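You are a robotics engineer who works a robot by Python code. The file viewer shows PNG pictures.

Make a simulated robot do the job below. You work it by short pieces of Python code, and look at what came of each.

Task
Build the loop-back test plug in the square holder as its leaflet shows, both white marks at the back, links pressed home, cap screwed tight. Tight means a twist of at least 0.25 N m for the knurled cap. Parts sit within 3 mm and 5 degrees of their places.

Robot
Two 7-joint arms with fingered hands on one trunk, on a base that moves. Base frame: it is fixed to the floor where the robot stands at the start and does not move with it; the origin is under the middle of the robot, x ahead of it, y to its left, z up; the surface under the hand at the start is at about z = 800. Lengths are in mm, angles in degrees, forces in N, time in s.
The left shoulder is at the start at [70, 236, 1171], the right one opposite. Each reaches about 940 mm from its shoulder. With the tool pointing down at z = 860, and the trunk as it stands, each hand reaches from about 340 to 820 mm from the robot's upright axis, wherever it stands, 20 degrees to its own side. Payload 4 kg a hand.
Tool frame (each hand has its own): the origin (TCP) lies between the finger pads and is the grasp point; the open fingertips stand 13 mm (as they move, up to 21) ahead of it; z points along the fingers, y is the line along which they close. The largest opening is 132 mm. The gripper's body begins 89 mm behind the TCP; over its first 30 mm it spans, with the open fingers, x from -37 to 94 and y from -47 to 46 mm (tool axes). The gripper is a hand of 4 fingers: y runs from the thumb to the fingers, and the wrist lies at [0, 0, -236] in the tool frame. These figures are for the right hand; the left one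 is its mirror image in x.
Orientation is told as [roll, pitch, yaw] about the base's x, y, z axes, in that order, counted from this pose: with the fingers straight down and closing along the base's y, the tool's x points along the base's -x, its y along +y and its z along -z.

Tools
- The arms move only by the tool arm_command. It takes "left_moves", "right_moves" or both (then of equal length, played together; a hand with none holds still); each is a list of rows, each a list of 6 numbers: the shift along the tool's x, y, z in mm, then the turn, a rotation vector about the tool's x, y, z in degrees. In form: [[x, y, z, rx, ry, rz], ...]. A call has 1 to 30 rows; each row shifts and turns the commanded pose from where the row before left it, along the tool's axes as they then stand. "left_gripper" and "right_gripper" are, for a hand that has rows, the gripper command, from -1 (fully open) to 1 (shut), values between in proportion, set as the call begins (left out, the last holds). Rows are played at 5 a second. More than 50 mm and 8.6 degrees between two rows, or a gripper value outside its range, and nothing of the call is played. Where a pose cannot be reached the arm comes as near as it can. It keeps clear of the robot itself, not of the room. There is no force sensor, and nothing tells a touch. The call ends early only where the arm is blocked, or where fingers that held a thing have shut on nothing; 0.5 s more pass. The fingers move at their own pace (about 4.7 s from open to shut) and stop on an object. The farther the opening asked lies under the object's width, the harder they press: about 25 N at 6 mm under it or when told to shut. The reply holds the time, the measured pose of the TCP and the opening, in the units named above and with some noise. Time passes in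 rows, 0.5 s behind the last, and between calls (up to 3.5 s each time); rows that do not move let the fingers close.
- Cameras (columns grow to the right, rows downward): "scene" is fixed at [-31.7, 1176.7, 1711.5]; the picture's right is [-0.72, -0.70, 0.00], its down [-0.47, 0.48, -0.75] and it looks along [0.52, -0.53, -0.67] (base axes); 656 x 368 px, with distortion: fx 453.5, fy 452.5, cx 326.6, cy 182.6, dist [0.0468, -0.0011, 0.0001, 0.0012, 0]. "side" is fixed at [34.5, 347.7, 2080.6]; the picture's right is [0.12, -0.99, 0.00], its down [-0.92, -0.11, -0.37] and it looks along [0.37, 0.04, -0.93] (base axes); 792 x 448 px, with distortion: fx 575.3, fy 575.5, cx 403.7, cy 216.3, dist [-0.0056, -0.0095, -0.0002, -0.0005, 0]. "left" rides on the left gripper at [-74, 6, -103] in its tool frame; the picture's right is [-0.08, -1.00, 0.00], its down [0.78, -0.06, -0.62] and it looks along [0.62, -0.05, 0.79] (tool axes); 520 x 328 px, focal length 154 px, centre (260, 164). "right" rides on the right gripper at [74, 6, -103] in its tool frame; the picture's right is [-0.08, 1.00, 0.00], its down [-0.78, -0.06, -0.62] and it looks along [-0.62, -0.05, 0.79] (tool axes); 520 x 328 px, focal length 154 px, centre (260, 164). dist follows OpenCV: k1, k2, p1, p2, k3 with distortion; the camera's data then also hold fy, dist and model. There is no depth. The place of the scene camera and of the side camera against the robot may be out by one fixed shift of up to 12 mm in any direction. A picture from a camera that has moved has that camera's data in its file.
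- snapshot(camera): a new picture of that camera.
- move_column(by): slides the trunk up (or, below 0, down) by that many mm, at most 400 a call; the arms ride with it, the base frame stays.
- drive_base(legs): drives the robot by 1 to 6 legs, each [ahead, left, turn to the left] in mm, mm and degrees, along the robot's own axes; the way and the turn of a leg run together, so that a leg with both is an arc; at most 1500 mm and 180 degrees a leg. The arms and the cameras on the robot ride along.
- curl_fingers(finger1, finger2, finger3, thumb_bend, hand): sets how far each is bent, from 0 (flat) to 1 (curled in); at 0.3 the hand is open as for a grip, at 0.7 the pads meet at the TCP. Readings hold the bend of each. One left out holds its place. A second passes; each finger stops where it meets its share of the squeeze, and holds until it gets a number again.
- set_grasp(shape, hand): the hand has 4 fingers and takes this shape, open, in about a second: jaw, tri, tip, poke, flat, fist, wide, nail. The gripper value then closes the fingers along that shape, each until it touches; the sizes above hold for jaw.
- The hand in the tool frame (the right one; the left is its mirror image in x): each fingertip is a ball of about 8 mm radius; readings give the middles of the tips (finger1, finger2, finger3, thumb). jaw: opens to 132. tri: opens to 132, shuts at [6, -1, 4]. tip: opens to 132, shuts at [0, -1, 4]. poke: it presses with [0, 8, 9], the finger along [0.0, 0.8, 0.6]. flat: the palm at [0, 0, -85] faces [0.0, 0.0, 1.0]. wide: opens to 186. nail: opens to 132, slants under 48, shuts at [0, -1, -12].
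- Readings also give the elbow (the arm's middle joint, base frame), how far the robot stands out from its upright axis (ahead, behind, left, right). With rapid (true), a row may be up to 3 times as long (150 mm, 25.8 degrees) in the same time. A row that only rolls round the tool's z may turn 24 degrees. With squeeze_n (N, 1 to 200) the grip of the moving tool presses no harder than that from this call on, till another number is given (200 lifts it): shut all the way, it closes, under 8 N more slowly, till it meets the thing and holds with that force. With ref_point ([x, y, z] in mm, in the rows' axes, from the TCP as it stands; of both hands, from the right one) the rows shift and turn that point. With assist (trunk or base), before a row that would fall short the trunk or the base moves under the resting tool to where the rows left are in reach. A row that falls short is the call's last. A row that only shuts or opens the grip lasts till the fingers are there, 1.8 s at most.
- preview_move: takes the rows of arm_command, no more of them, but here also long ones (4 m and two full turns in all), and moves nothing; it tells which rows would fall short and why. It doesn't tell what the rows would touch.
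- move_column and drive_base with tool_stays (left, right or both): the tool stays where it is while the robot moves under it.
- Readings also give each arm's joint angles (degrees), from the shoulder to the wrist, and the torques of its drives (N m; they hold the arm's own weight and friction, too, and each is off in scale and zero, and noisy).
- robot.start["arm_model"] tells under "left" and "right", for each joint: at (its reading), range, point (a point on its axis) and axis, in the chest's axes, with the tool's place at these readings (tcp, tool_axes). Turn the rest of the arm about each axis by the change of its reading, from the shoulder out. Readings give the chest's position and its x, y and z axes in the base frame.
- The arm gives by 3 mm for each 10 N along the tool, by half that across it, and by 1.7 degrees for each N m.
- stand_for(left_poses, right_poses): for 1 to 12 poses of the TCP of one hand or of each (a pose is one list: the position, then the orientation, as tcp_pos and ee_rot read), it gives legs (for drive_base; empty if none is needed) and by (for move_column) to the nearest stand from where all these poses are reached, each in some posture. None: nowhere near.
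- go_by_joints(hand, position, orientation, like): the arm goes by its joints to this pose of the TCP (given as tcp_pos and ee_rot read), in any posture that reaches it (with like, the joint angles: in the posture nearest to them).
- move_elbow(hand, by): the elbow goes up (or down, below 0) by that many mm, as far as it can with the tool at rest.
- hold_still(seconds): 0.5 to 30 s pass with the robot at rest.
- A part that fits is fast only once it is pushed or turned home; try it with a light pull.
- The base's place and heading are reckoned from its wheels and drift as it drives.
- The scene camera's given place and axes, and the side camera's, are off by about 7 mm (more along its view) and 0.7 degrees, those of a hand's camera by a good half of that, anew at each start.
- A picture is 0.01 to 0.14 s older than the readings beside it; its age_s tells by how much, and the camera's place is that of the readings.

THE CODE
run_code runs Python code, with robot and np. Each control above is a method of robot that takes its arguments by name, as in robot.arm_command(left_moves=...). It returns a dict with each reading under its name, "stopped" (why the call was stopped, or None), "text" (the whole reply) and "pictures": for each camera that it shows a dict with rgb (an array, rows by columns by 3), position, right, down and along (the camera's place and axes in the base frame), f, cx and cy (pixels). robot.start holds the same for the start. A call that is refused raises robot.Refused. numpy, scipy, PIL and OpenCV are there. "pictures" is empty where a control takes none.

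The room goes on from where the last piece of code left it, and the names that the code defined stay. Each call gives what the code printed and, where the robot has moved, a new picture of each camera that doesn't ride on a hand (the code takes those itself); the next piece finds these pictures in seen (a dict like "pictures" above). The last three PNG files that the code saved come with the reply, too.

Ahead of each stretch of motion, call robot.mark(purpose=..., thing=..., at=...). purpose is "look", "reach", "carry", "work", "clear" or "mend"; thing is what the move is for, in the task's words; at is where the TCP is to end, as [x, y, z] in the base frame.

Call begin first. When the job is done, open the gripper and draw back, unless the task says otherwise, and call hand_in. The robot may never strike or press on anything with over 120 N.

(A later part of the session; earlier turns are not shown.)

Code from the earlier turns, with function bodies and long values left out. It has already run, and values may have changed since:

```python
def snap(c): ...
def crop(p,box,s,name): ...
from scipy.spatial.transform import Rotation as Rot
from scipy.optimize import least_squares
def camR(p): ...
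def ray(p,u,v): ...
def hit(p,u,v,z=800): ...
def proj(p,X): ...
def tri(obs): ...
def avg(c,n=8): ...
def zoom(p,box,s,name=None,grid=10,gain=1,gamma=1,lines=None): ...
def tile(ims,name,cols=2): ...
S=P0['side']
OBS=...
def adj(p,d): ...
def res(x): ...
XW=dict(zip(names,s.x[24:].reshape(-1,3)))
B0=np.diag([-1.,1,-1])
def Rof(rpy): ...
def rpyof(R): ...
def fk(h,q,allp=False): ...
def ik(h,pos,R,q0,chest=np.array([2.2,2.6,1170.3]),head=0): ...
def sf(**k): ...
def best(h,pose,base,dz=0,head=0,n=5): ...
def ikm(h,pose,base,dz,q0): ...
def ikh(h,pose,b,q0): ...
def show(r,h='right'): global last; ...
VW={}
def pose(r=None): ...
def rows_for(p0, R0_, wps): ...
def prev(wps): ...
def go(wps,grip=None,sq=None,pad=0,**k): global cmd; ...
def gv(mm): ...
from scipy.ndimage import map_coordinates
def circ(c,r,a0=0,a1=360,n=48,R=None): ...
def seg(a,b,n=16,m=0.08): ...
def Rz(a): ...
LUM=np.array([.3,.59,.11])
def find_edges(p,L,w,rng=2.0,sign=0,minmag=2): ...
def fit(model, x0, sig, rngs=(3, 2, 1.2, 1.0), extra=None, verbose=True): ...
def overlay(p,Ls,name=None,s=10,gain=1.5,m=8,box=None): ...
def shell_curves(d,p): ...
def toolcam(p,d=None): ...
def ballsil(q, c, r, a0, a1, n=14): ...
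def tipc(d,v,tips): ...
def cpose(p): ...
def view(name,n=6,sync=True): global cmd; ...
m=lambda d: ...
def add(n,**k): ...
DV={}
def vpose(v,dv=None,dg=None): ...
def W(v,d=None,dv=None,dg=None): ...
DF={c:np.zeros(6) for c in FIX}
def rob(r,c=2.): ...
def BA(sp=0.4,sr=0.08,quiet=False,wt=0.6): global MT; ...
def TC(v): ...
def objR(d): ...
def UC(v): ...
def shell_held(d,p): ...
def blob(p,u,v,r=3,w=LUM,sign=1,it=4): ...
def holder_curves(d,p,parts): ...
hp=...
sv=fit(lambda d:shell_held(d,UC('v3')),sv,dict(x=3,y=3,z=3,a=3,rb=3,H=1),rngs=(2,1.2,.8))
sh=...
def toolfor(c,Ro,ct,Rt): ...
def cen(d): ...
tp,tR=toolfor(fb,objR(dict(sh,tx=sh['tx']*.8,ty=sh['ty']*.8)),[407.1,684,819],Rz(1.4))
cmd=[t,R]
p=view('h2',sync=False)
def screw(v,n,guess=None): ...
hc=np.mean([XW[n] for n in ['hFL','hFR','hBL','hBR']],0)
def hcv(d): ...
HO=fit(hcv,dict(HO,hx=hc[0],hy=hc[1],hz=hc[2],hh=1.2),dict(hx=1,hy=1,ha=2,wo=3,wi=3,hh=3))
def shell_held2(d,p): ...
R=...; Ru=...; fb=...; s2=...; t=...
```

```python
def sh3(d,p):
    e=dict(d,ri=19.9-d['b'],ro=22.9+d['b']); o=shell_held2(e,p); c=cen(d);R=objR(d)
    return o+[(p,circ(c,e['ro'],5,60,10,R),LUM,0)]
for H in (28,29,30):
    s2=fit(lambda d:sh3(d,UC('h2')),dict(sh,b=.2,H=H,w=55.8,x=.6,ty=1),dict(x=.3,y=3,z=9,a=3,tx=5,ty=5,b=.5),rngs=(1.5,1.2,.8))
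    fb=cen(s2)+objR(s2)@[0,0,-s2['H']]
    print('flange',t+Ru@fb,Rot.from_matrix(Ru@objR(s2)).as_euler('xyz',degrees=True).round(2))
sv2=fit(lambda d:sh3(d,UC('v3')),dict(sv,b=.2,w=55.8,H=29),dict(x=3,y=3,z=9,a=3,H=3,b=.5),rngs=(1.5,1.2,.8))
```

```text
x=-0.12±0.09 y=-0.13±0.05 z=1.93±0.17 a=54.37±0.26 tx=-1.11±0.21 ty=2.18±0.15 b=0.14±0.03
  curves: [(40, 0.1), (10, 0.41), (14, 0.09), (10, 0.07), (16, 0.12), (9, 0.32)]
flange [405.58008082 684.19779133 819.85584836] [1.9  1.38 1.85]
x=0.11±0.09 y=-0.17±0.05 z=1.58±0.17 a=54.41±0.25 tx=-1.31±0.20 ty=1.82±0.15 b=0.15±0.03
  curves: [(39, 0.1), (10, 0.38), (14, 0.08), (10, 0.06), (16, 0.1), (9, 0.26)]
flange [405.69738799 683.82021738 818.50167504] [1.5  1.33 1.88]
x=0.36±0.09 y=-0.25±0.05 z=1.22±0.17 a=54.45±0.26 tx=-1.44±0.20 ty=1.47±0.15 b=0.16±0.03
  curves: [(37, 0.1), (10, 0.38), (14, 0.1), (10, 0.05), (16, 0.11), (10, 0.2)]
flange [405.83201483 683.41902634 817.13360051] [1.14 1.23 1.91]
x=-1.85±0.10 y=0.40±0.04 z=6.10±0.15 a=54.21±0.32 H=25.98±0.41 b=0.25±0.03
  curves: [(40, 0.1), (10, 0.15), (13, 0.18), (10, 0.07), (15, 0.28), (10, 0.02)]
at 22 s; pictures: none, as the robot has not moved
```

```python
def nudge(d,rot=(0,0,0),about=None,base=None):
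    t,R=base or cmd; dR=Rot.from_rotvec(np.radians(rot)).as_matrix(); ab=np.zeros(3) if about is None else np.array(about)  # about: offset from TCP, base axes
    return t+ab-dR@ab+np.array(d),dR@R
cmd=list(vpose('h2'))
tp,tR=nudge([1.6,0,-6],(-.6,-.8,-.5),[0,0,-27])
go([(tp,tR,3.5)],pad=1)
p=view('h3',sync=False)
def locate(v,pts=('hFL','hFR','hBL','hBR'),sp=.6,sr=.15):
    for it in range(2):
        for n in pts: screw(v,n)
        ns=[n for n in OBS if v in OBS[n]]; X=np.array([XW[n] for n in ns]);U=np.array([OBS[n][v] for n in ns])
        s=least_squares(lambda d:np.r_[((proj(W(v,None,d),X)-U)/.15).ravel(),d/([sp]*3+[sr]*3)],np.zeros(6)); DV[v]=s.x
    t,R=vpose(v); print(v,'dv',s.x.round(2),'cost',round(s.cost,1),'tool',t.round(2),rpyof(R).round(2),'minus cmd',(t-cmd[0]).round(2),np.degrees(Rot.from_matrix(R@cmd[1].T).as_rotvec()).round(2)); return t,R
t,R=locate('h3');Ru=R@B0
s2=fit(lambda d:sh3(d,UC('h3')),dict(s2,H=29),dict(x=.3,y=3,z=9,a=3,tx=5,ty=5,b=.5),rngs=(1.2,.8))
fb=cen(s2)+objR(s2)@[0,0,-s2['H']]
print('flange',t+Ru@fb,Rot.from_matrix(Ru@objR(s2)).as_euler('xyz',degrees=True).round(2))
zoom(p,(190,65,330,195),9,'b.png',grid=5,gain=1.4)
```

```text
t 22.7 stop None | pos [408.5, 684.6, 839.4] rot [1.6, -0.9, -53.1] gap 34.1 
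 q [86.0, 1.7, -107.7, 93.4, -73.0, -6.9, 170.8] tq [12.68, -0.72, 11.14, 0.84, 0.21, -0.11, 0.0] 
 tips [[23.3, 15.2, 5.3], [-0.5, 27.7, 4.3], [-22.8, 16.7, 5.2], [0.1, -30.5, 3.2]] bend [0.65, 0.58, 0.65, 0.57] chest [39.7, 452.1, 1275.8]
 err [ 0.8  1.  -0.5] [ 0.05 -0.25 -0.03]
h3 tcp [406.76 686.13 840.26] [  1.66  -0.83 -53.11] | minus cmd [-0.95  2.55  0.36] [ 0.13 -0.25 -0.04] | reading off [ 1.7 -1.5 -0.9]
h3 hFL [237.39  63.64] 3.16 pred [239.7  66.7]
h3 hFR [199.9 152.1] 3.81 pred [200.4 155. ]
h3 hBL [321.01 117.24] 3.43 pred [320.3 120.6]
h3 hBR [266.32 179.78] 3.63 pred [266.4 181.5]
h3 hFL [239.18  61.98] 3.35 pred [237.9  63. ]
h3 hFR [199.9  152.04] 3.88 pred [199.9 152.9]
h3 hBL [320.92 117.24] 3.49 pred [320.3 117.6]
h3 hBR [266.33 179.77] 3.66 pred [266.4 179.6]
h3 dv [ 1.68 -2.33  0.69 -0.09  0.14 -0.02] cost 17.0 tool [408.45 683.8  840.95] [  1.49  -0.82 -53.12] minus cmd [0.73 0.22 1.05] [ 0.05 -0.11 -0.06]
x=0.52±0.08 y=-0.23±0.05 z=1.09±0.15 a=54.27±0.26 tx=-1.06±0.20 ty=0.95±0.15 b=0.14±0.03
  curves: [(39, 0.07), (10, 0.19), (13, 0.15), (10, 0.04), (16, 0.1), (9, 0.2)]
flange [408.68034412 683.4237125  813.04492875] [ 0.36 -0.27  1.16]
at 23 s; pictures: scene, side, b.png
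```

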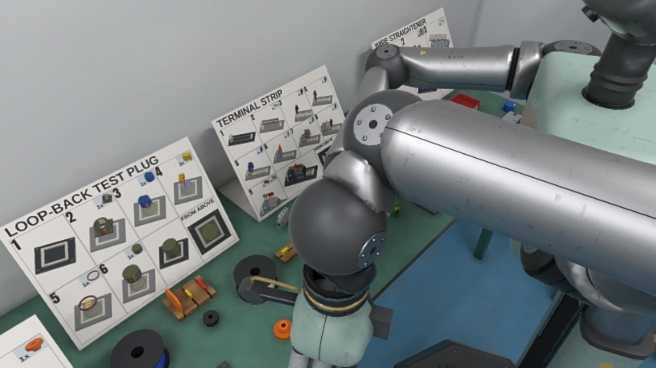

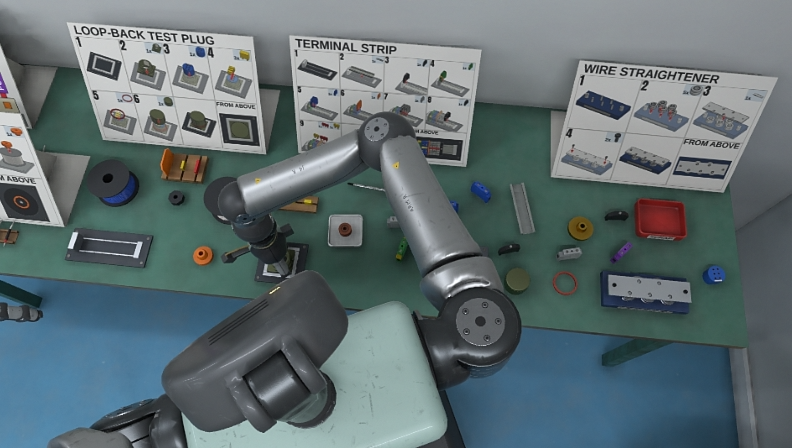

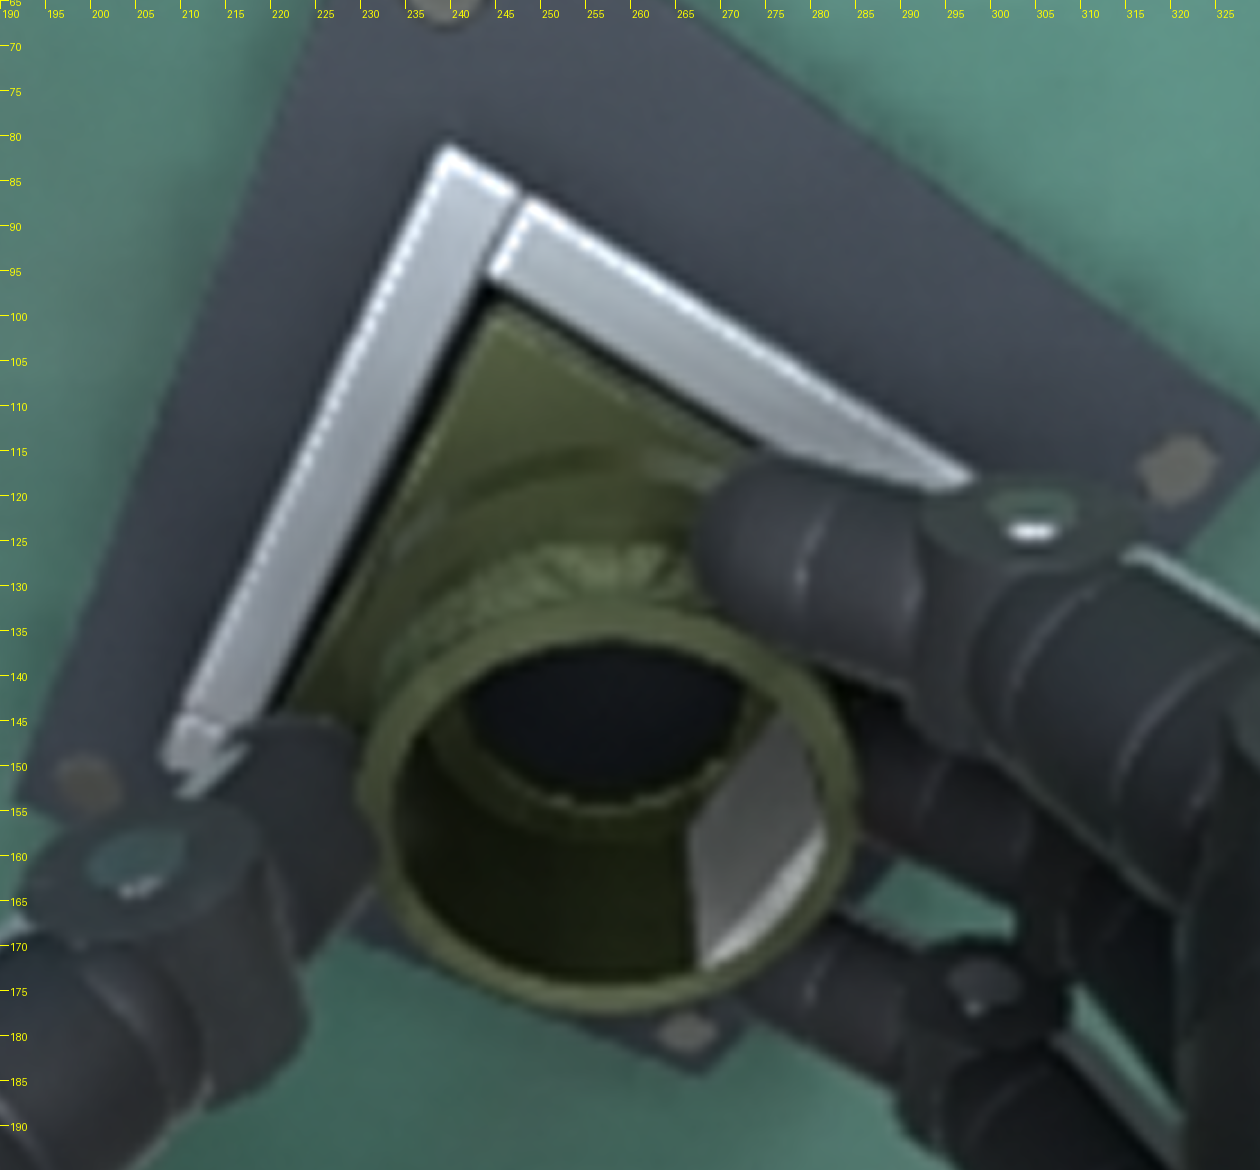

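```python
def view(name,n=6,sync=False):
    p=avg('right',n); p['cx']=259.5;p['cy']=163.5; p['tp'],p['tR']=pose(); p['tips']=np.array(last['right_fingertips']); p['gap']=last['right_finger_gap']; VW[name]=p
    t,R=cpose(p); p['cp']=((t+p['tp'])/2,Rot.from_matrix([R,p['tR']]).mean().as_matrix()); t,R=p['cp']; p['cmd']=(cmd[0].copy(),cmd[1].copy())
    print(name,'tcp',t.round(2),rpyof(R).round(2),'| minus cmd',(t-cmd[0]).round(2),np.degrees(Rot.from_matrix(R@cmd[1].T).as_rotvec()).round(2))
    return W(name)
for v,p in VW.items():
    if 'tp' in p:
        t,R=cpose(p); old=p['cp'][0] if 'cp' in p else t; p['cp']=((t+p['tp'])/2,Rot.from_matrix([R,p['tR']]).mean().as_matrix())
        if v in DV: DV[v][:3]+=old-p['cp'][0]
a=nudge([-.9,0,-.5]);b=nudge([-.9,0,-6])
go([(*a,2),(*b,1.4)],pad=1)
p=view('h4')
t,R=locate('h4',sr=.08);Ru=R@B0
s2=fit(lambda d:sh3(d,UC('h4')),dict(s2,H=29),dict(x=.3,y=3,z=9,a=3,tx=5,ty=5,b=.5),rngs=(2,1.2,.8))
fb=cen(s2)+objR(s2)@[0,0,-s2['H']]
print('flange',t+Ru@fb,Rot.from_matrix(Ru@objR(s2)).as_euler('xyz',degrees=True).round(2))
zoom(p,(190,65,330,195),9,'b.png',grid=5,gain=1.4)
```

```text
t 23.9 stop None | pos [407.7, 685.6, 835.1] rot [1.6, -0.9, -53.1] gap 34.3 
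 q [85.5, 1.5, -108.0, 92.8, -72.6, -7.2, 170.4] tq [11.91, -1.28, 11.06, 0.82, 0.27, 0.07, -0.01] 
 tips [[23.3, 15.2, 5.3], [-0.5, 27.7, 4.3], [-22.8, 16.7, 5.2], [0.1, -30.5, 3.2]] bend [0.65, 0.58, 0.65, 0.57] chest [39.5, 451.7, 1275.9]
 err [0.9 2.  1.2] [ 0.05 -0.25 -0.03]
h4 tcp [406.92 685.4  835.15] [  1.57  -0.88 -53.09] | minus cmd [0.11 1.81 1.24] [ 0.05 -0.21 -0.02]
h4 hFL [239.06  63.43] 3.32 pred [239.5  66.6]
h4 hFR [199.23 156.21] 3.62 pred [199.2 157.3]
h4 hBL [322.99 120.16] 3.37 pred [322.8 122.3]
h4 hBR [266.75 183.25] 3.47 pred [266.9 184.1]
h4 hFL [239.08  63.42] 3.32 pred [239.1  63.7]
h4 hFR [199.47 155.78] 3.88 pred [198.8 156. ]
h4 hBL [322.99 120.15] 3.38 pred [323.2 120.3]
h4 hBR [266.76 183.25] 3.48 pred [267. 183.]
h4 dv [ 0.95 -1.42  0.47  0.03  0.05 -0.08] cost 17.9 tool [407.87 683.98 835.62] [  1.54  -0.82 -53.17] minus cmd [1.06 0.39 1.71] [ 0.07 -0.15 -0.1 ]
x=0.02±0.09 y=-0.19±0.06 z=2.07±0.17 a=54.48±0.24 tx=-3.32±0.21 ty=1.79±0.17 b=0.30±0.04
  curves: [(39, 0.14), (8, 0.2), (12, 0.26), (10, 0.1), (16, 0.1), (10, 0.29)]
flange [406.65855549 683.69241676 808.69890258] [-0.25  2.01  1.32]
at 24 s; pictures: scene, side, b.png
```

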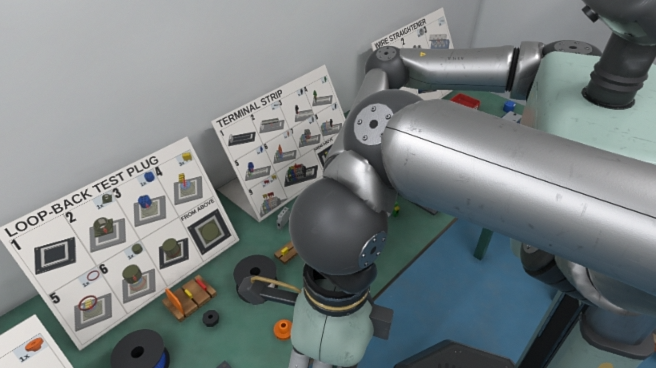

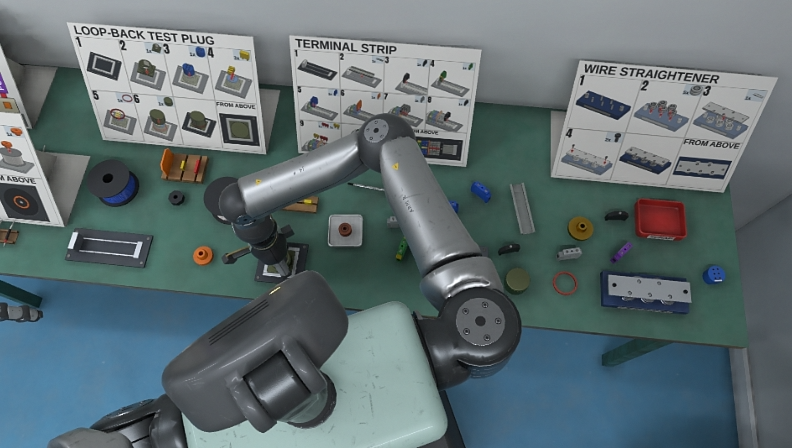

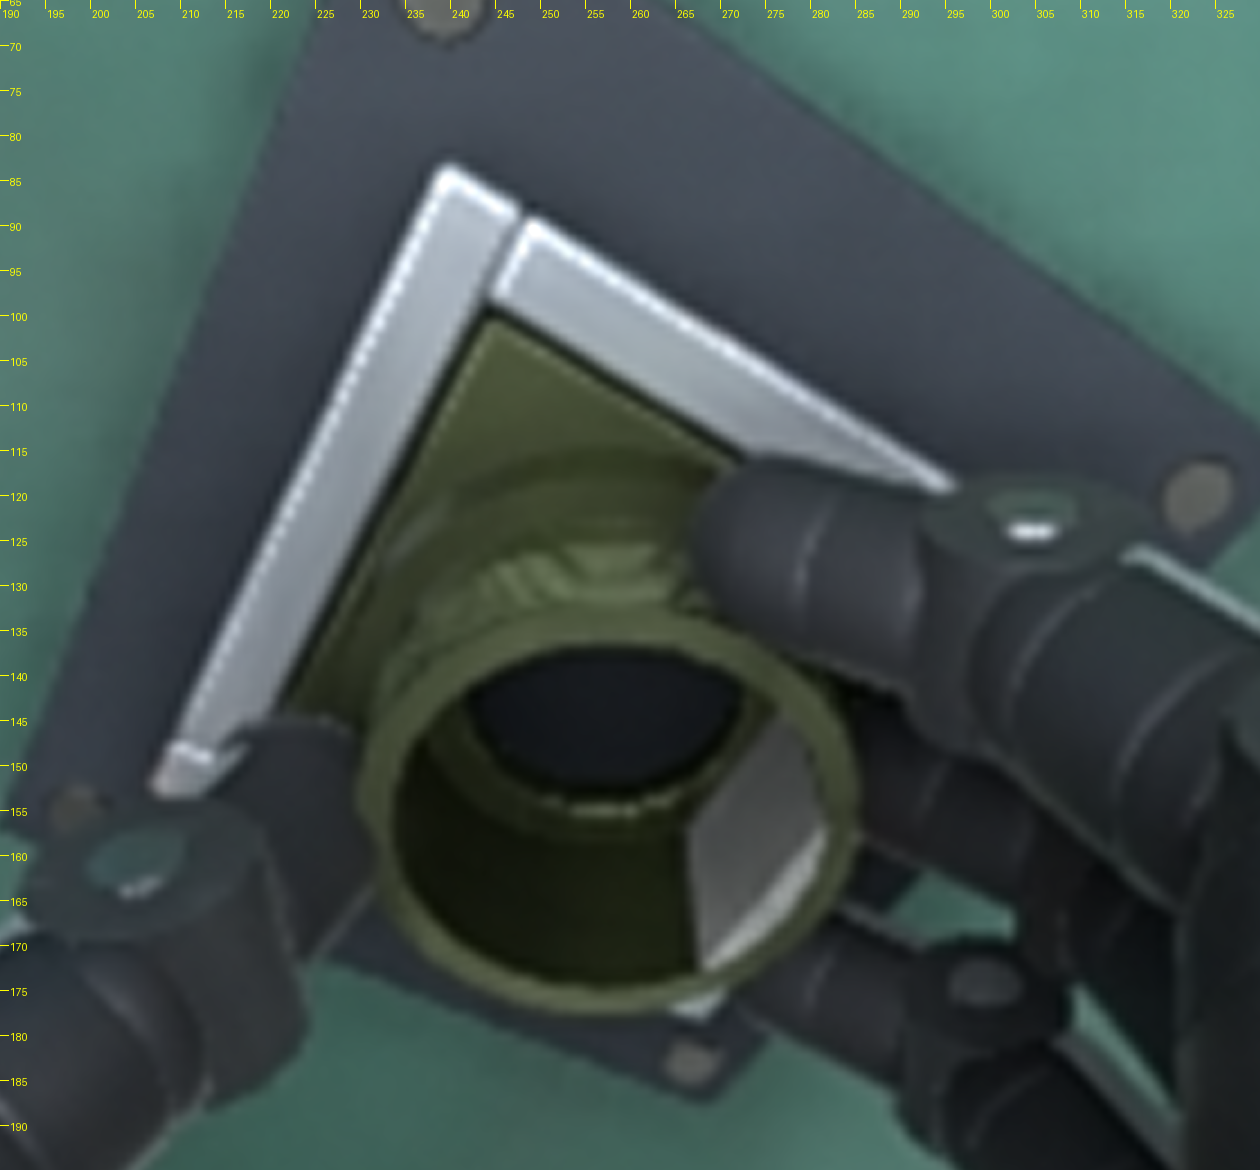

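```python
robot.mark(purpose='clear',thing='plug shell',at=[408,684,885])
cmd=[t-np.array([.5,0,.7]),R]
go([],grip=gv(72),pad=4)
p=view('h5')
go([([408,684,885],[0,0,-45],17)])
p2=view('h6')
zoom(p,(180,55,340,200),8,'a.png',grid=5,gain=1.4)
zoom(p2,(190,45,330,175),9,'b.png',grid=5,gain=1.4)
```

```text
t 26.1 stop None | pos [407.3, 685.3, 833.0] rot [1.6, -0.9, -53.1] gap 72.0 
 q [85.4, 1.5, -108.1, 92.8, -72.5, -7.3, 170.4] tq [12.7, -0.03, 11.56, 0.93, 0.03, -0.01, -0.01] 
 tips [[23.7, 43.0, 5.8], [0.0, 44.5, 5.2], [-23.0, 42.6, 5.0], [-0.4, -45.8, 3.4]] bend [0.49, 0.48, 0.49, 0.48] chest [39.7, 451.9, 1275.8]
 err [-0.1  1.3 -1.9] [-0.03 -0.09  0.07]
h5 tcp [407.33 685.67 833.4 ] [  1.63  -0.84 -53.08] | minus cmd [-0.04  1.69 -1.52] [ 0.04 -0.08  0.09]
t 27.3 stop None | pos [408.8, 684.5, 882.5] rot [0.0, -0.3, -45.1] gap 72.0 
 q [92.2, 2.4, -107.0, 96.5, -73.2, 0.1, 164.9] tq [12.41, 0.36, 11.76, -0.32, 0.11, 0.09, -0.14] 
 tips [[23.7, 43.0, 5.8], [0.0, 44.5, 5.2], [-23.0, 42.6, 5.0], [-0.4, -45.8, 3.4]] bend [0.49, 0.48, 0.49, 0.48] chest [40.4, 452.3, 1275.8]
 err [ 0.8  0.5 -2.5] [-0.21 -0.21 -0.1 ]
h6 tcp [407.97 684.57 883.27] [-1.00e-02 -2.80e-01 -4.51e+01] | minus cmd [-0.03  0.57 -1.73] [-0.21 -0.19 -0.1 ]
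at 27 s; pictures: scene, side, a.png, b.png
```

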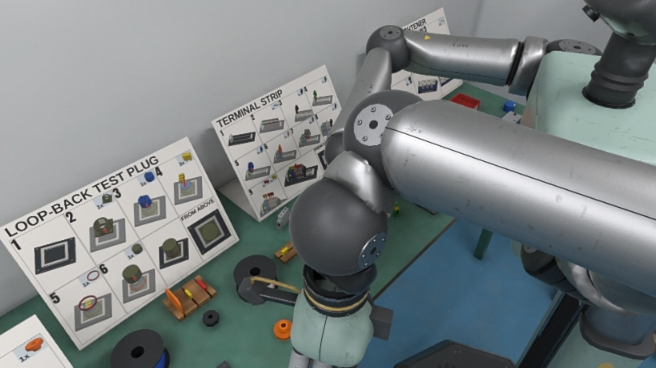

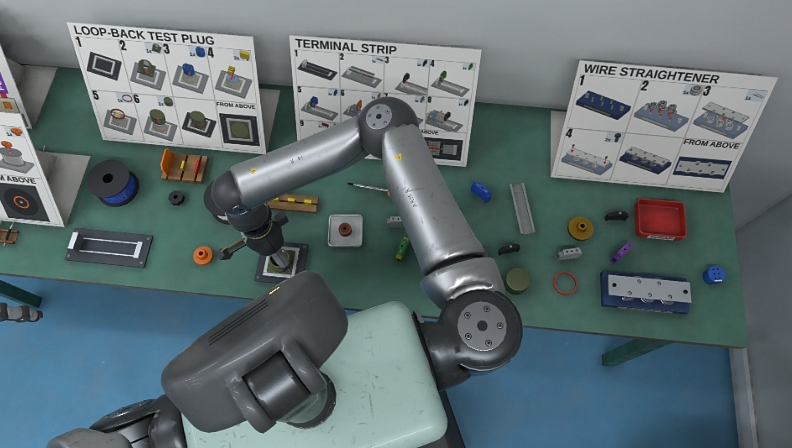

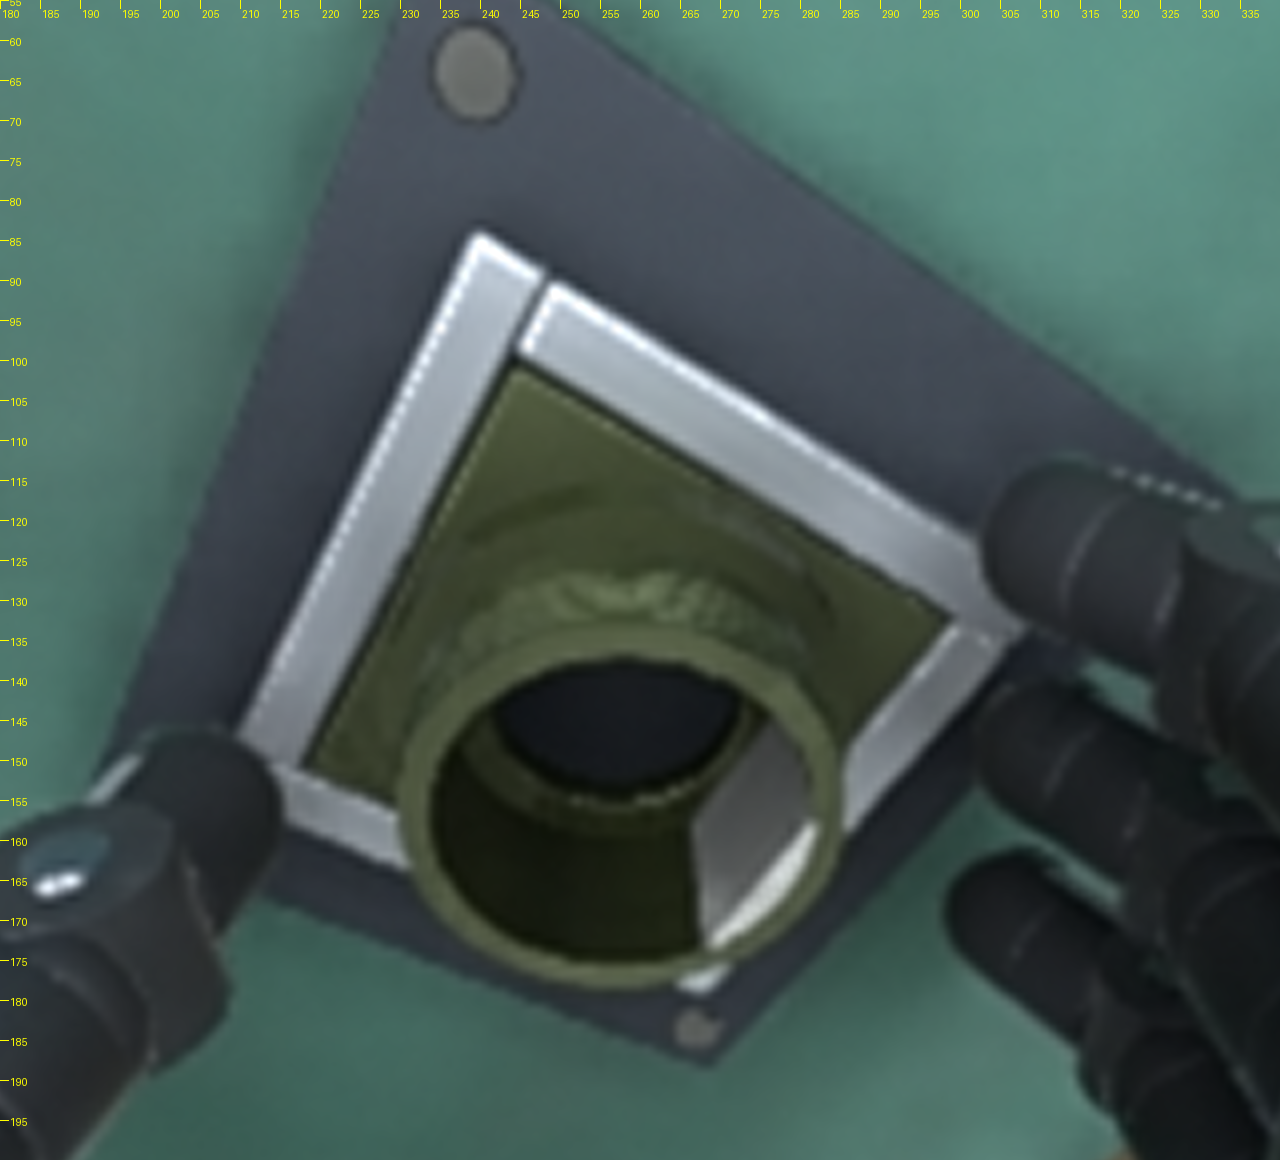

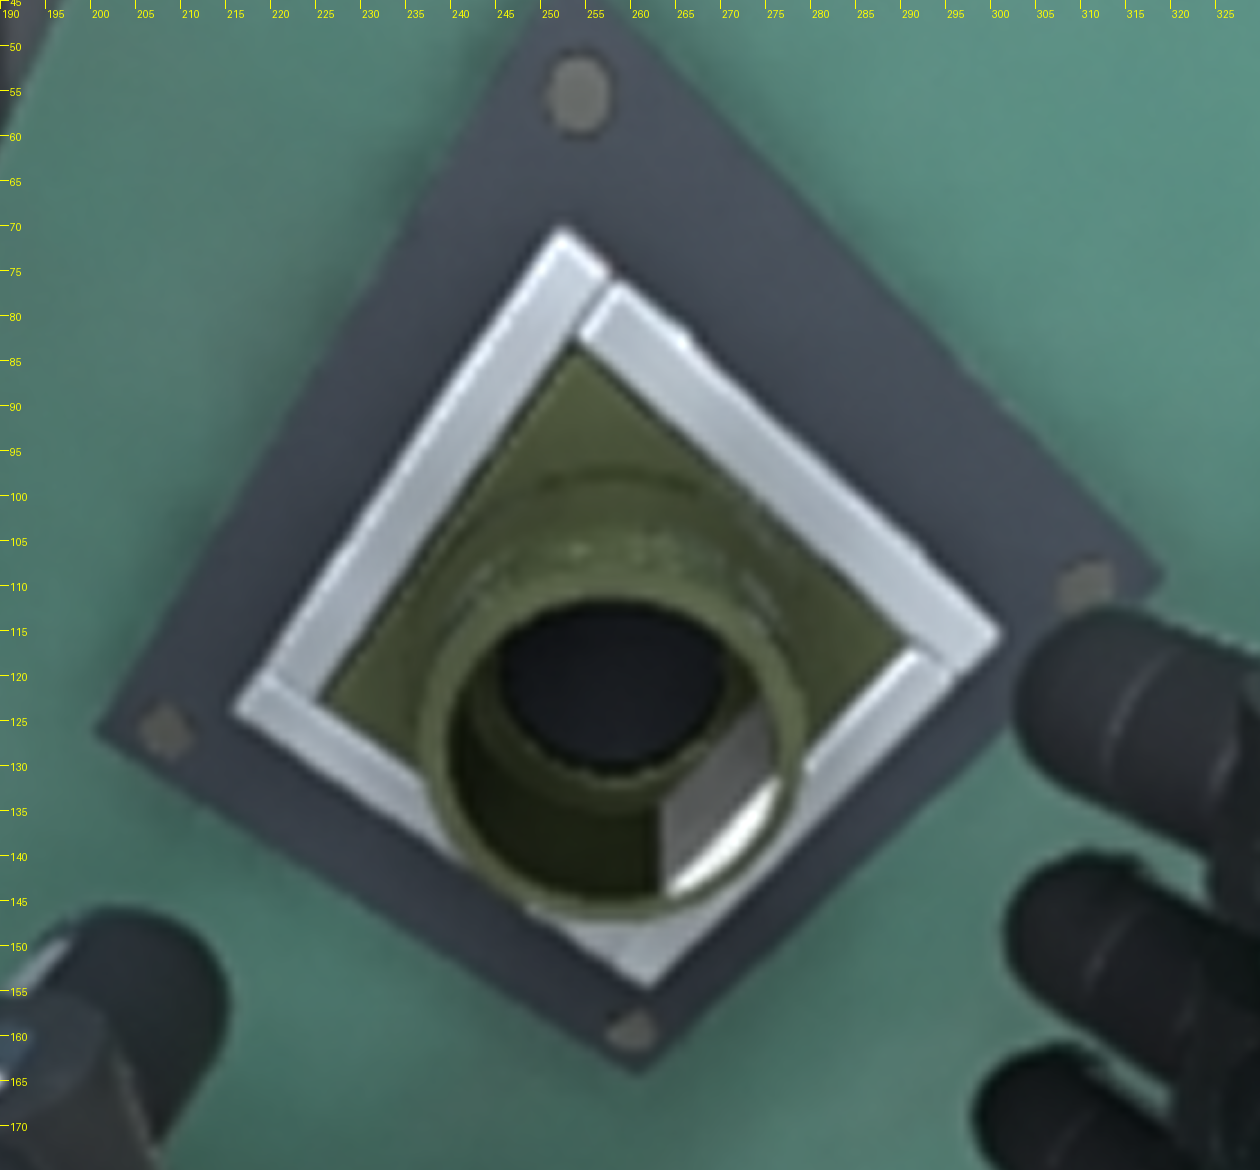

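```python
del OBS['hFR']['h4']
locate('h5',('hFL','hBR'),sr=.08); locate('h6',('hFL','hFR','hBR'),sr=.08)
BA(sp=.6,sr=.1)
cmd=list(vpose('h6'))
wp=[([500,480,950],[0,0,-50],45),([540,150,955],[0,0,-62],48),([500,-285,905],[0,0,-79],48),([495,-300,885],[0,0,-80],14)]
prev(wp);prev(wp+[([495,-303,822],[0,0,-80],34)])
```

```text
h5 hFL [239.27  64.23] 3.27 pred [238.6  67. ]
h5 hBR [267.09 183.73] 3.53 pred [266.6 185.2]
h5 hFL [239.27  64.24] 3.29 pred [239.3  64.3]
h5 hBR [267.12 183.73] 3.53 pred [267.  183.8]
h5 dv [ 0.34 -1.57  0.82 -0.02 -0.01 -0.03] cost 5.0 tool [407.67 684.1  834.22] [  1.62  -0.87 -53.11] minus cmd [ -0.33   0.1  -50.78] [ 0.41 -1.8  -8.09]
h6 hFL [254.3   55.54] 3.2 pred [253.8  56.6]
h6 hFR [208.37 126.5 ] 3.49 pred [207.9 127.2]
h6 hBR [260.29 159.73] 3.72 pred [259.9 160.3]
h6 hFL [254.28  55.54] 3.19 pred [254.3  55.6]
h6 hFR [208.37 126.51] 3.5 pred [208.3 126.5]
h6 hBR [260.28 159.72] 3.72 pred [260.3 159.7]
h6 dv [ 0.1  -0.94  0.3  -0.02  0.   -0.01] cost 1.6 tool [408.07 683.63 883.58] [-3.000e-02 -3.000e-01 -4.511e+01] minus cmd [ 0.07 -0.37 -1.42] [-0.23 -0.19 -0.11]
cost 76.0 dof 262 mx=0.42±0.23 my=1.10±0.28 mz=-0.38±0.45 ax=-0.14±0.07 ay=-0.59±0.09 az=0.04±0.07 r=8.02±0.21 rt=9.61±0.26 {0: array([7.13, 5.02, 0.66])}
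  v0 [-0.48 -0.35 -0.14 -0.02  0.06  0.05]
  v1b [-0.41 -0.34 -0.52 -0.05 -0.    0.07]
  v2 [ 0.46 -0.31 -0.1  -0.   -0.01 -0.04]
  R0 [ 0.01  0.   -1.22 -0.04  0.04  0.01]
  h1 [-0.09  1.51  0.24 -0.09 -0.15 -0.01]
  h2 [-0.45  0.72  0.61 -0.01 -0.01  0.05]
  h3 [ 0.41 -0.51  0.64 -0.02  0.02 -0.  ]
  h4 [ 0.76 -0.31 -0.11  0.02 -0.    0.  ]
  h5 [-0.01 -0.48  0.49 -0.02 -0.01 -0.02]
  h6 [-0.21  0.04  0.08 -0.    0.   -0.01]
   big C hFR [ 0.2 -0.7]
   big v0 stop [-0.2  0.8]
25 rows: right hand would fall short: row 12, 13, 14, 15, 16, 17, 18, 19, 20, 21, 22, 23 (row 12: joint 3, 5 at its end (1 is at the shoulder); short by 35.0 mm and 1.0 degrees; another posture of the arm reaches the last pose; with assist the robot looks for a place from which the rows are in reach)
right fingertips at the last pose, as now bent (base frame): [[532.0, -270.0, 877.0], [538.0, -293.0, 877.0], [540.0, -316.0, 877.0], [448.0, -308.0, 878.0]]
27 rows: right hand would fall short: row 12, 13, 14, 15, 16, 17, 18, 19, 20, 21, 22, 23 (row 12: joint 3, 5 at its end (1 is at the shoulder); short by 35.0 mm and 1.0 degrees; another posture of the arm reaches the last pose; with assist the robot looks for a place from which the rows are in reach)
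right fingertips at the last pose, as now bent (base frame): [[532.0, -273.0, 814.0], [538.0, -295.0, 814.0], [540.0, -318.0, 814.0], [448.0, -311.0, 815.0]]
at 27 s; pictures: scene, side
```

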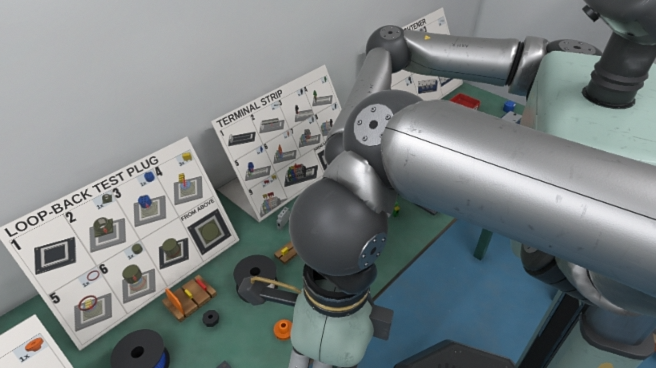

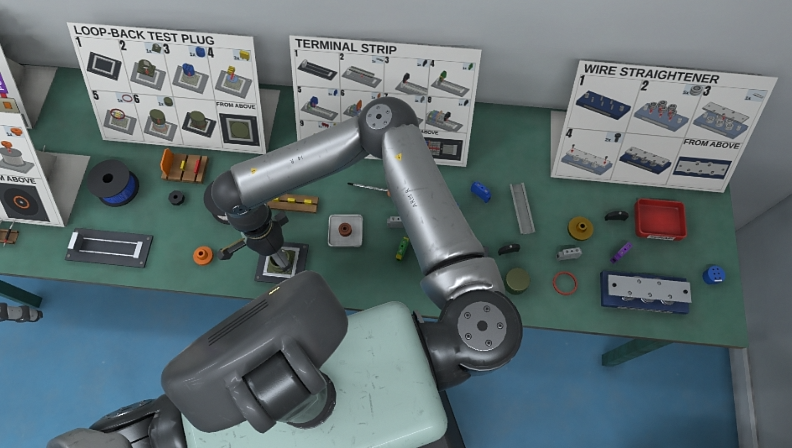

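```python
for z,x in [(895,560),(885,600),(885,545)]:
    wp=[([500,500,z],[0,0,-50],45),([x,300,z],[0,0,-56],48),([x,50,z],[0,0,-66],48),([495,-300,885],[0,0,-80],45)]
    print(z,x); prev(wp+[([495,-303,822],[0,0,-80],34)])
```

```text
895 560
26 rows: every row is in reach
right fingertips at the last pose, as now bent (base frame): [[532.0, -273.0, 815.0], [538.0, -295.0, 815.0], [540.0, -318.0, 815.0], [448.0, -311.0, 816.0]]
885 600
27 rows: every row is in reach
right fingertips at the last pose, as now bent (base frame): [[532.0, -273.0, 814.0], [538.0, -295.0, 814.0], [540.0, -318.0, 814.0], [448.0, -311.0, 815.0]]
885 545
26 rows: every row is in reach
right fingertips at the last pose, as now bent (base frame): [[532.0, -273.0, 814.0], [538.0, -295.0, 814.0], [540.0, -318.0, 814.0], [448.0, -311.0, 815.0]]
at 27 s; pictures: scene, side
```

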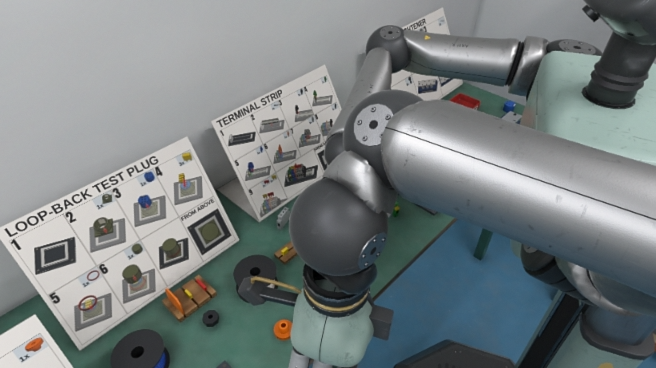

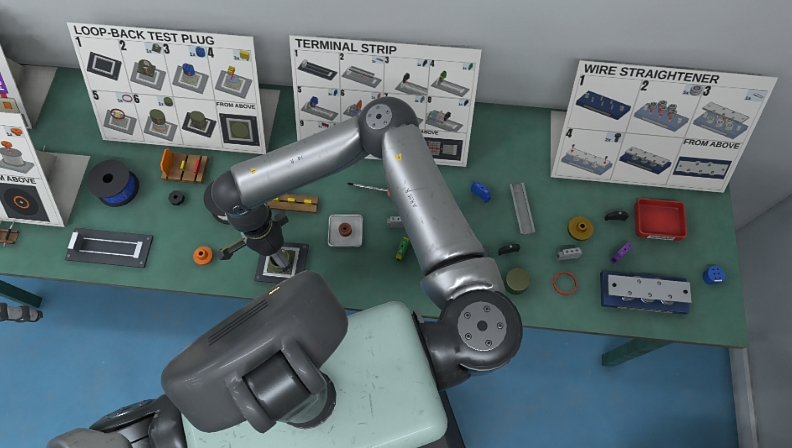

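```python
Sx=adj(S,DF['S'])
hs=[tri([(Sx,582.3,226),(W('R0'),248.2,87.2)])[0],tri([(Sx,625.2,249.2),(W('R0'),201.3,64)])[0],XW['b1'],XW['b2'],XW['pin'],XW['wR']]
print(np.round(hs),XW['ictr'],XW['imark'])
assert max(h[2] for h in hs[:4])<862
robot.mark(purpose='reach',thing='blue insert',at=[495,-303,824])
go([([500,500,895],[0,0,-50],45),([562,300,895],[0,0,-56],45),([562,50,895],[0,0,-66],45),([500,-285,890],[0,0,-79],45),([495,-301,880],[0,0,-80],15)],grip=gv(62))
p=view('i1')
zoom(p,(0,0,520,328),3,'a.png',grid=20,gain=1.3)
zoom(p,(225,90,295,160),14,'b.png',grid=5,gain=1.5)
```

```text
[[ 576.   -2.  820.]
 [ 521.  -93.  845.]
 [ 635.  240.  846.]
 [ 585.  317.  846.]
 [ 438.  275.  904.]
 [ 439. -223.  844.]] [ 495.76950371 -303.74926585  826.92906081] [ 479.98331101 -306.55340472  826.26497285]
t 33.0 stop None | pos [495.5, -302.8, 877.7] rot [0.2, 0.3, -79.8] gap 61.9 
 q [59.5, 97.4, -109.6, 37.4, -57.3, 40.6, 57.4] tq [0.34, 13.55, 4.7, -5.85, 0.1, 0.02, -0.11] 
 tips [[23.1, 38.3, 5.3], [-0.5, 39.5, 4.6], [-22.9, 38.8, 5.4], [0.1, -40.9, 3.0]] bend [0.51, 0.51, 0.51, 0.51] chest [38.9, 447.7, 1270.0]
 err [ 0.5 -1.8 -2.3] [ 0.33 -0.14  0.2 ]
i1 tcp [ 495.29 -302.38  877.5 ] [  0.2    0.3  -79.79] | minus cmd [ 0.29 -1.38 -2.5 ] [ 0.33 -0.15  0.21]
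at 33 s; pictures: scene, side, a.png, b.png
```

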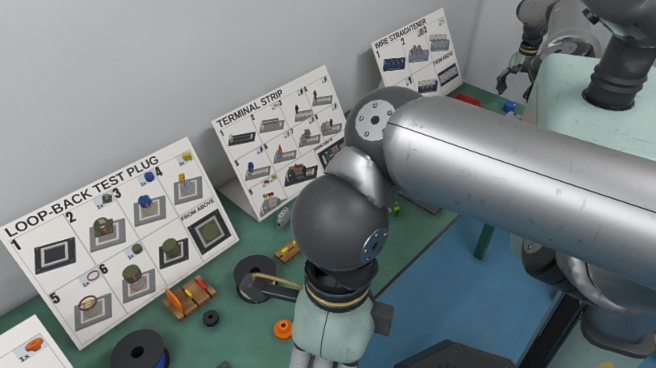

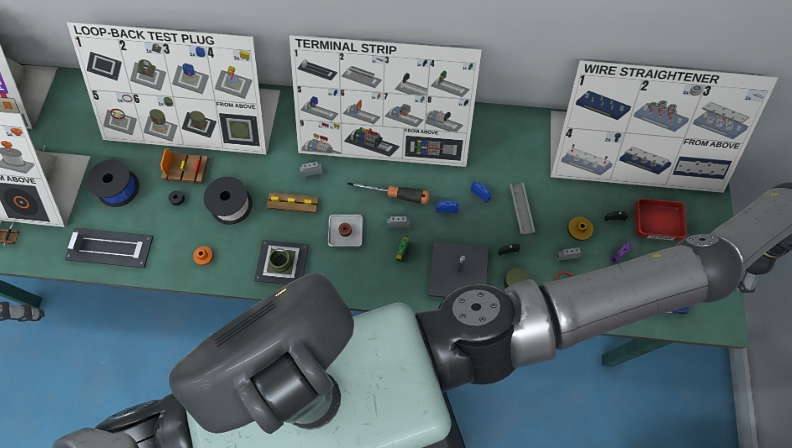

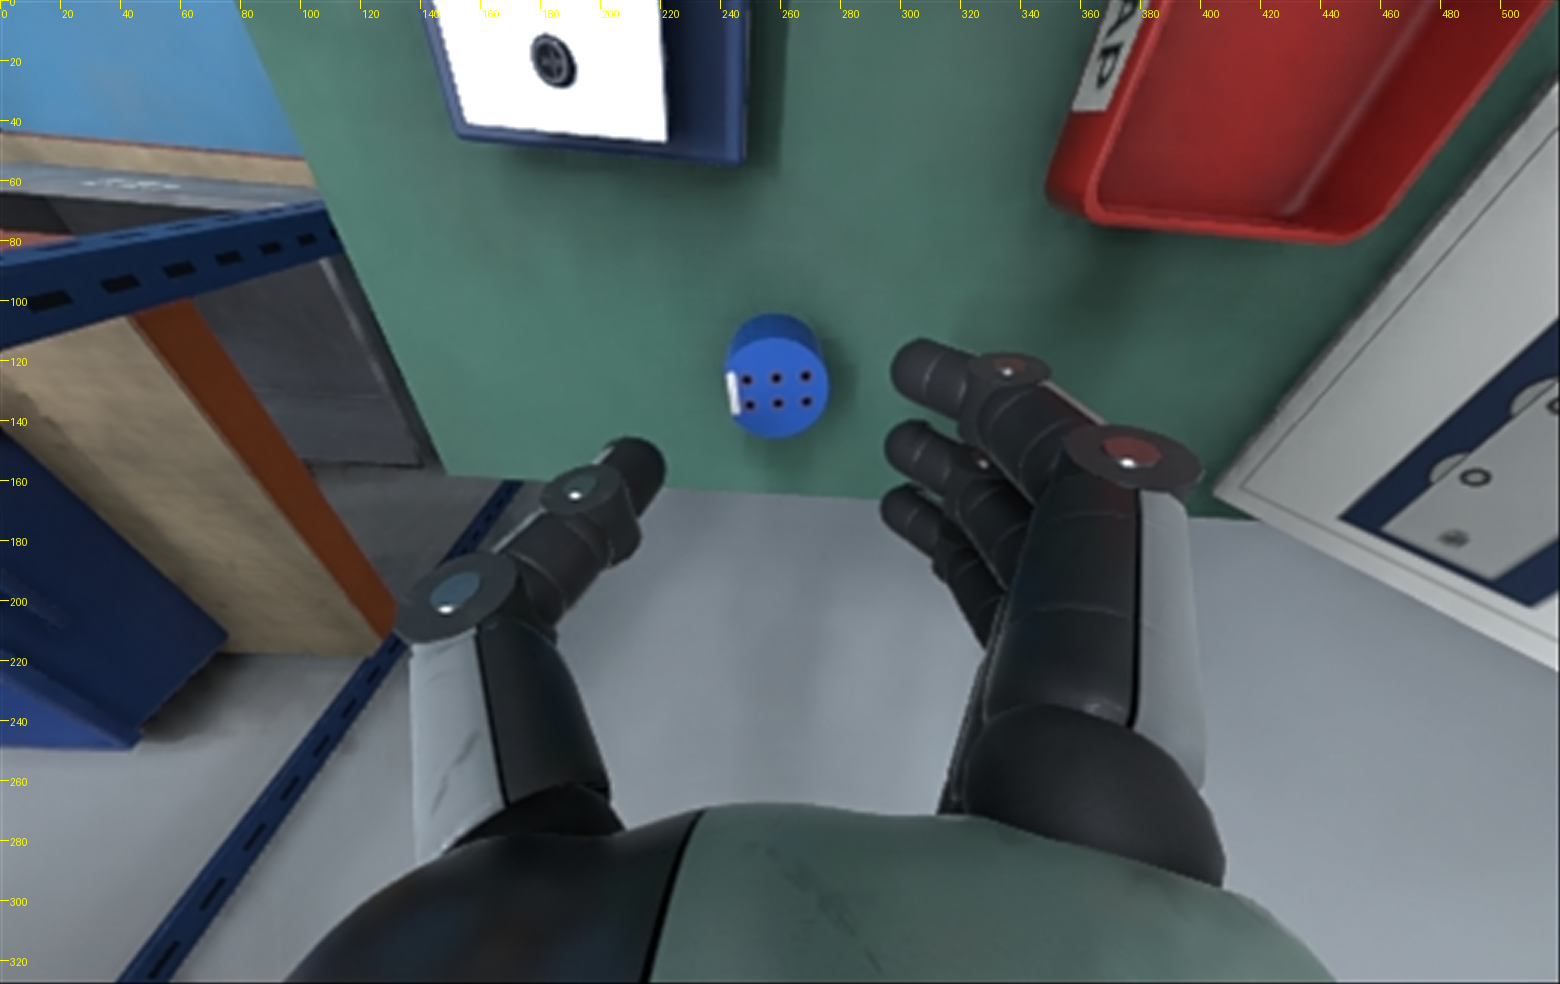

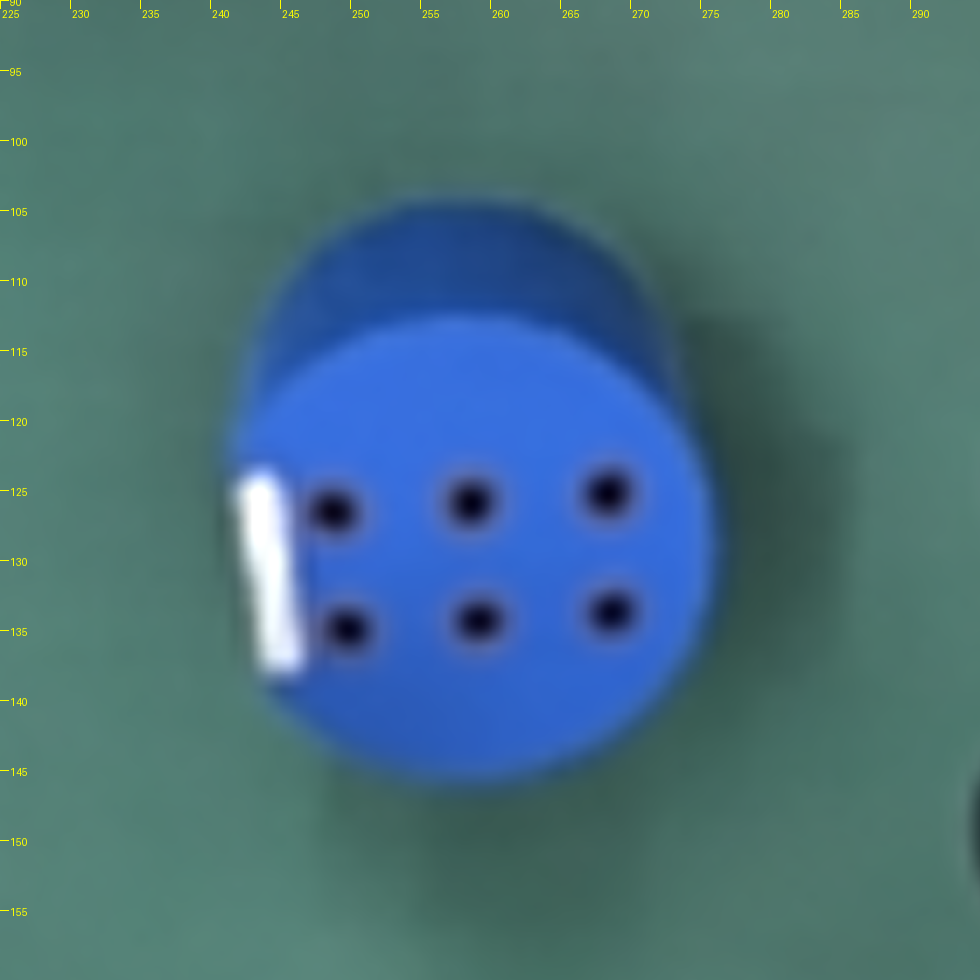

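```python
BLU=np.array([0,0,1.])
def holes(d):
    R=objR(d); return np.array([cen(d)+R@[i*d['px'],j*d['py']/2,0] for i in(1,0,-1) for j in(1,-1)])
def fitholes(p,d,sig,r=2.6,use=range(6),uv=None,verbose=True):
    use=list(use); keys=list(sig); x0=np.array([d[k] for k in keys],float); sg=np.array([sig[k] for k in keys])
    for it in range(2):
        U=np.array([blob(p,*u,r=r,w=BLU,sign=-1) for u in (proj(p,holes(d))[use] if uv is None else uv)]); uv=U
        s=least_squares(lambda x:np.r_[((proj(p,holes({**d,**dict(zip(keys,x))})[use])-U)/.07).ravel(),(x-x0)/sg],x0); d={**d,**dict(zip(keys,s.x))}
    sd=np.sqrt(np.diag(np.linalg.inv(s.jac.T@s.jac)))
    if verbose: print(' '.join(f'{k}={d[k]:.2f}±{e:.2f}' for k,e in zip(keys,sd)),'rms px',round(float(np.std(s.fun[:2*len(use)])*.07),3))
    return d,U
p=W('i1'); c=hit(p,258.9,130,827)
IN,U=fitholes(p,dict(x=c[0],y=c[1],z=827,a=190,px=11,py=10),dict(x=3,y=3,a=9,px=2,py=2))
add('ictr',i1=tuple(proj(p,cen(IN))[0])); add('imark',i1=(244.3,130.8)); add('wR',i1=(184.6,20.7))
BA(sp=.6,sr=.1,quiet=True); print(XW['ictr'],XW['imark'],DV['i1'])
p=W('i1'); IN,U=fitholes(p,dict(IN,x=XW['ictr'][0],y=XW['ictr'][1],z=XW['ictr'][2]),dict(x=3,y=3,a=9,px=2,py=2))
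BG=np.array([0,-1,1.])
def ins_curves(d,p):
    c=cen(d);R=objR(d)
    return [(p,circ(c,d['r'],45,170,24,R),BLU,0),(p,circ(c,d['r'],200,300,20,R),BLU,0),(p,circ(c+R@[0,0,-d['H']],d['r'],210,320,20,R),BG,0)]
IN=fit(lambda d:ins_curves(d,p),dict(IN,r=19.5,H=26),dict(x=1,y=1,r=1,H=3),rngs=(2,1.2,.8))
overlay(p,[c[1] for c in ins_curves(IN,p)]+[h[None] for h in holes(IN)],'a.png',s=14)
```

```text
x=496.51±0.03 y=-303.79±0.03 a=189.54±0.19 px=10.58±0.04 py=10.06±0.07 rms px 0.014
cost 76.5 dof 268 mx=0.41±0.23 my=1.05±0.26 mz=-0.33±0.43 ax=-0.14±0.07 ay=-0.60±0.09 az=0.02±0.06 r=8.05±0.20 rt=9.61±0.25 {0: array([7.34, 5.09, 0.67])}
[ 496.26020338 -303.84950147  826.89168968] [ 480.40813423 -306.38040679  826.48014386] [-0.19542919 -0.0945264  -0.10756762 -0.00061839  0.00461327  0.00686779]
x=496.29±0.03 y=-303.90±0.03 a=189.57±0.19 px=10.57±0.04 py=10.06±0.07 rms px 0.014
x=495.28±0.08 y=-304.14±0.06 r=19.66±0.06 H=25.97±0.38
  curves: [(24, 0.1), (20, 0.09), (20, 0.1)]
at 33 s; pictures: a.png
```

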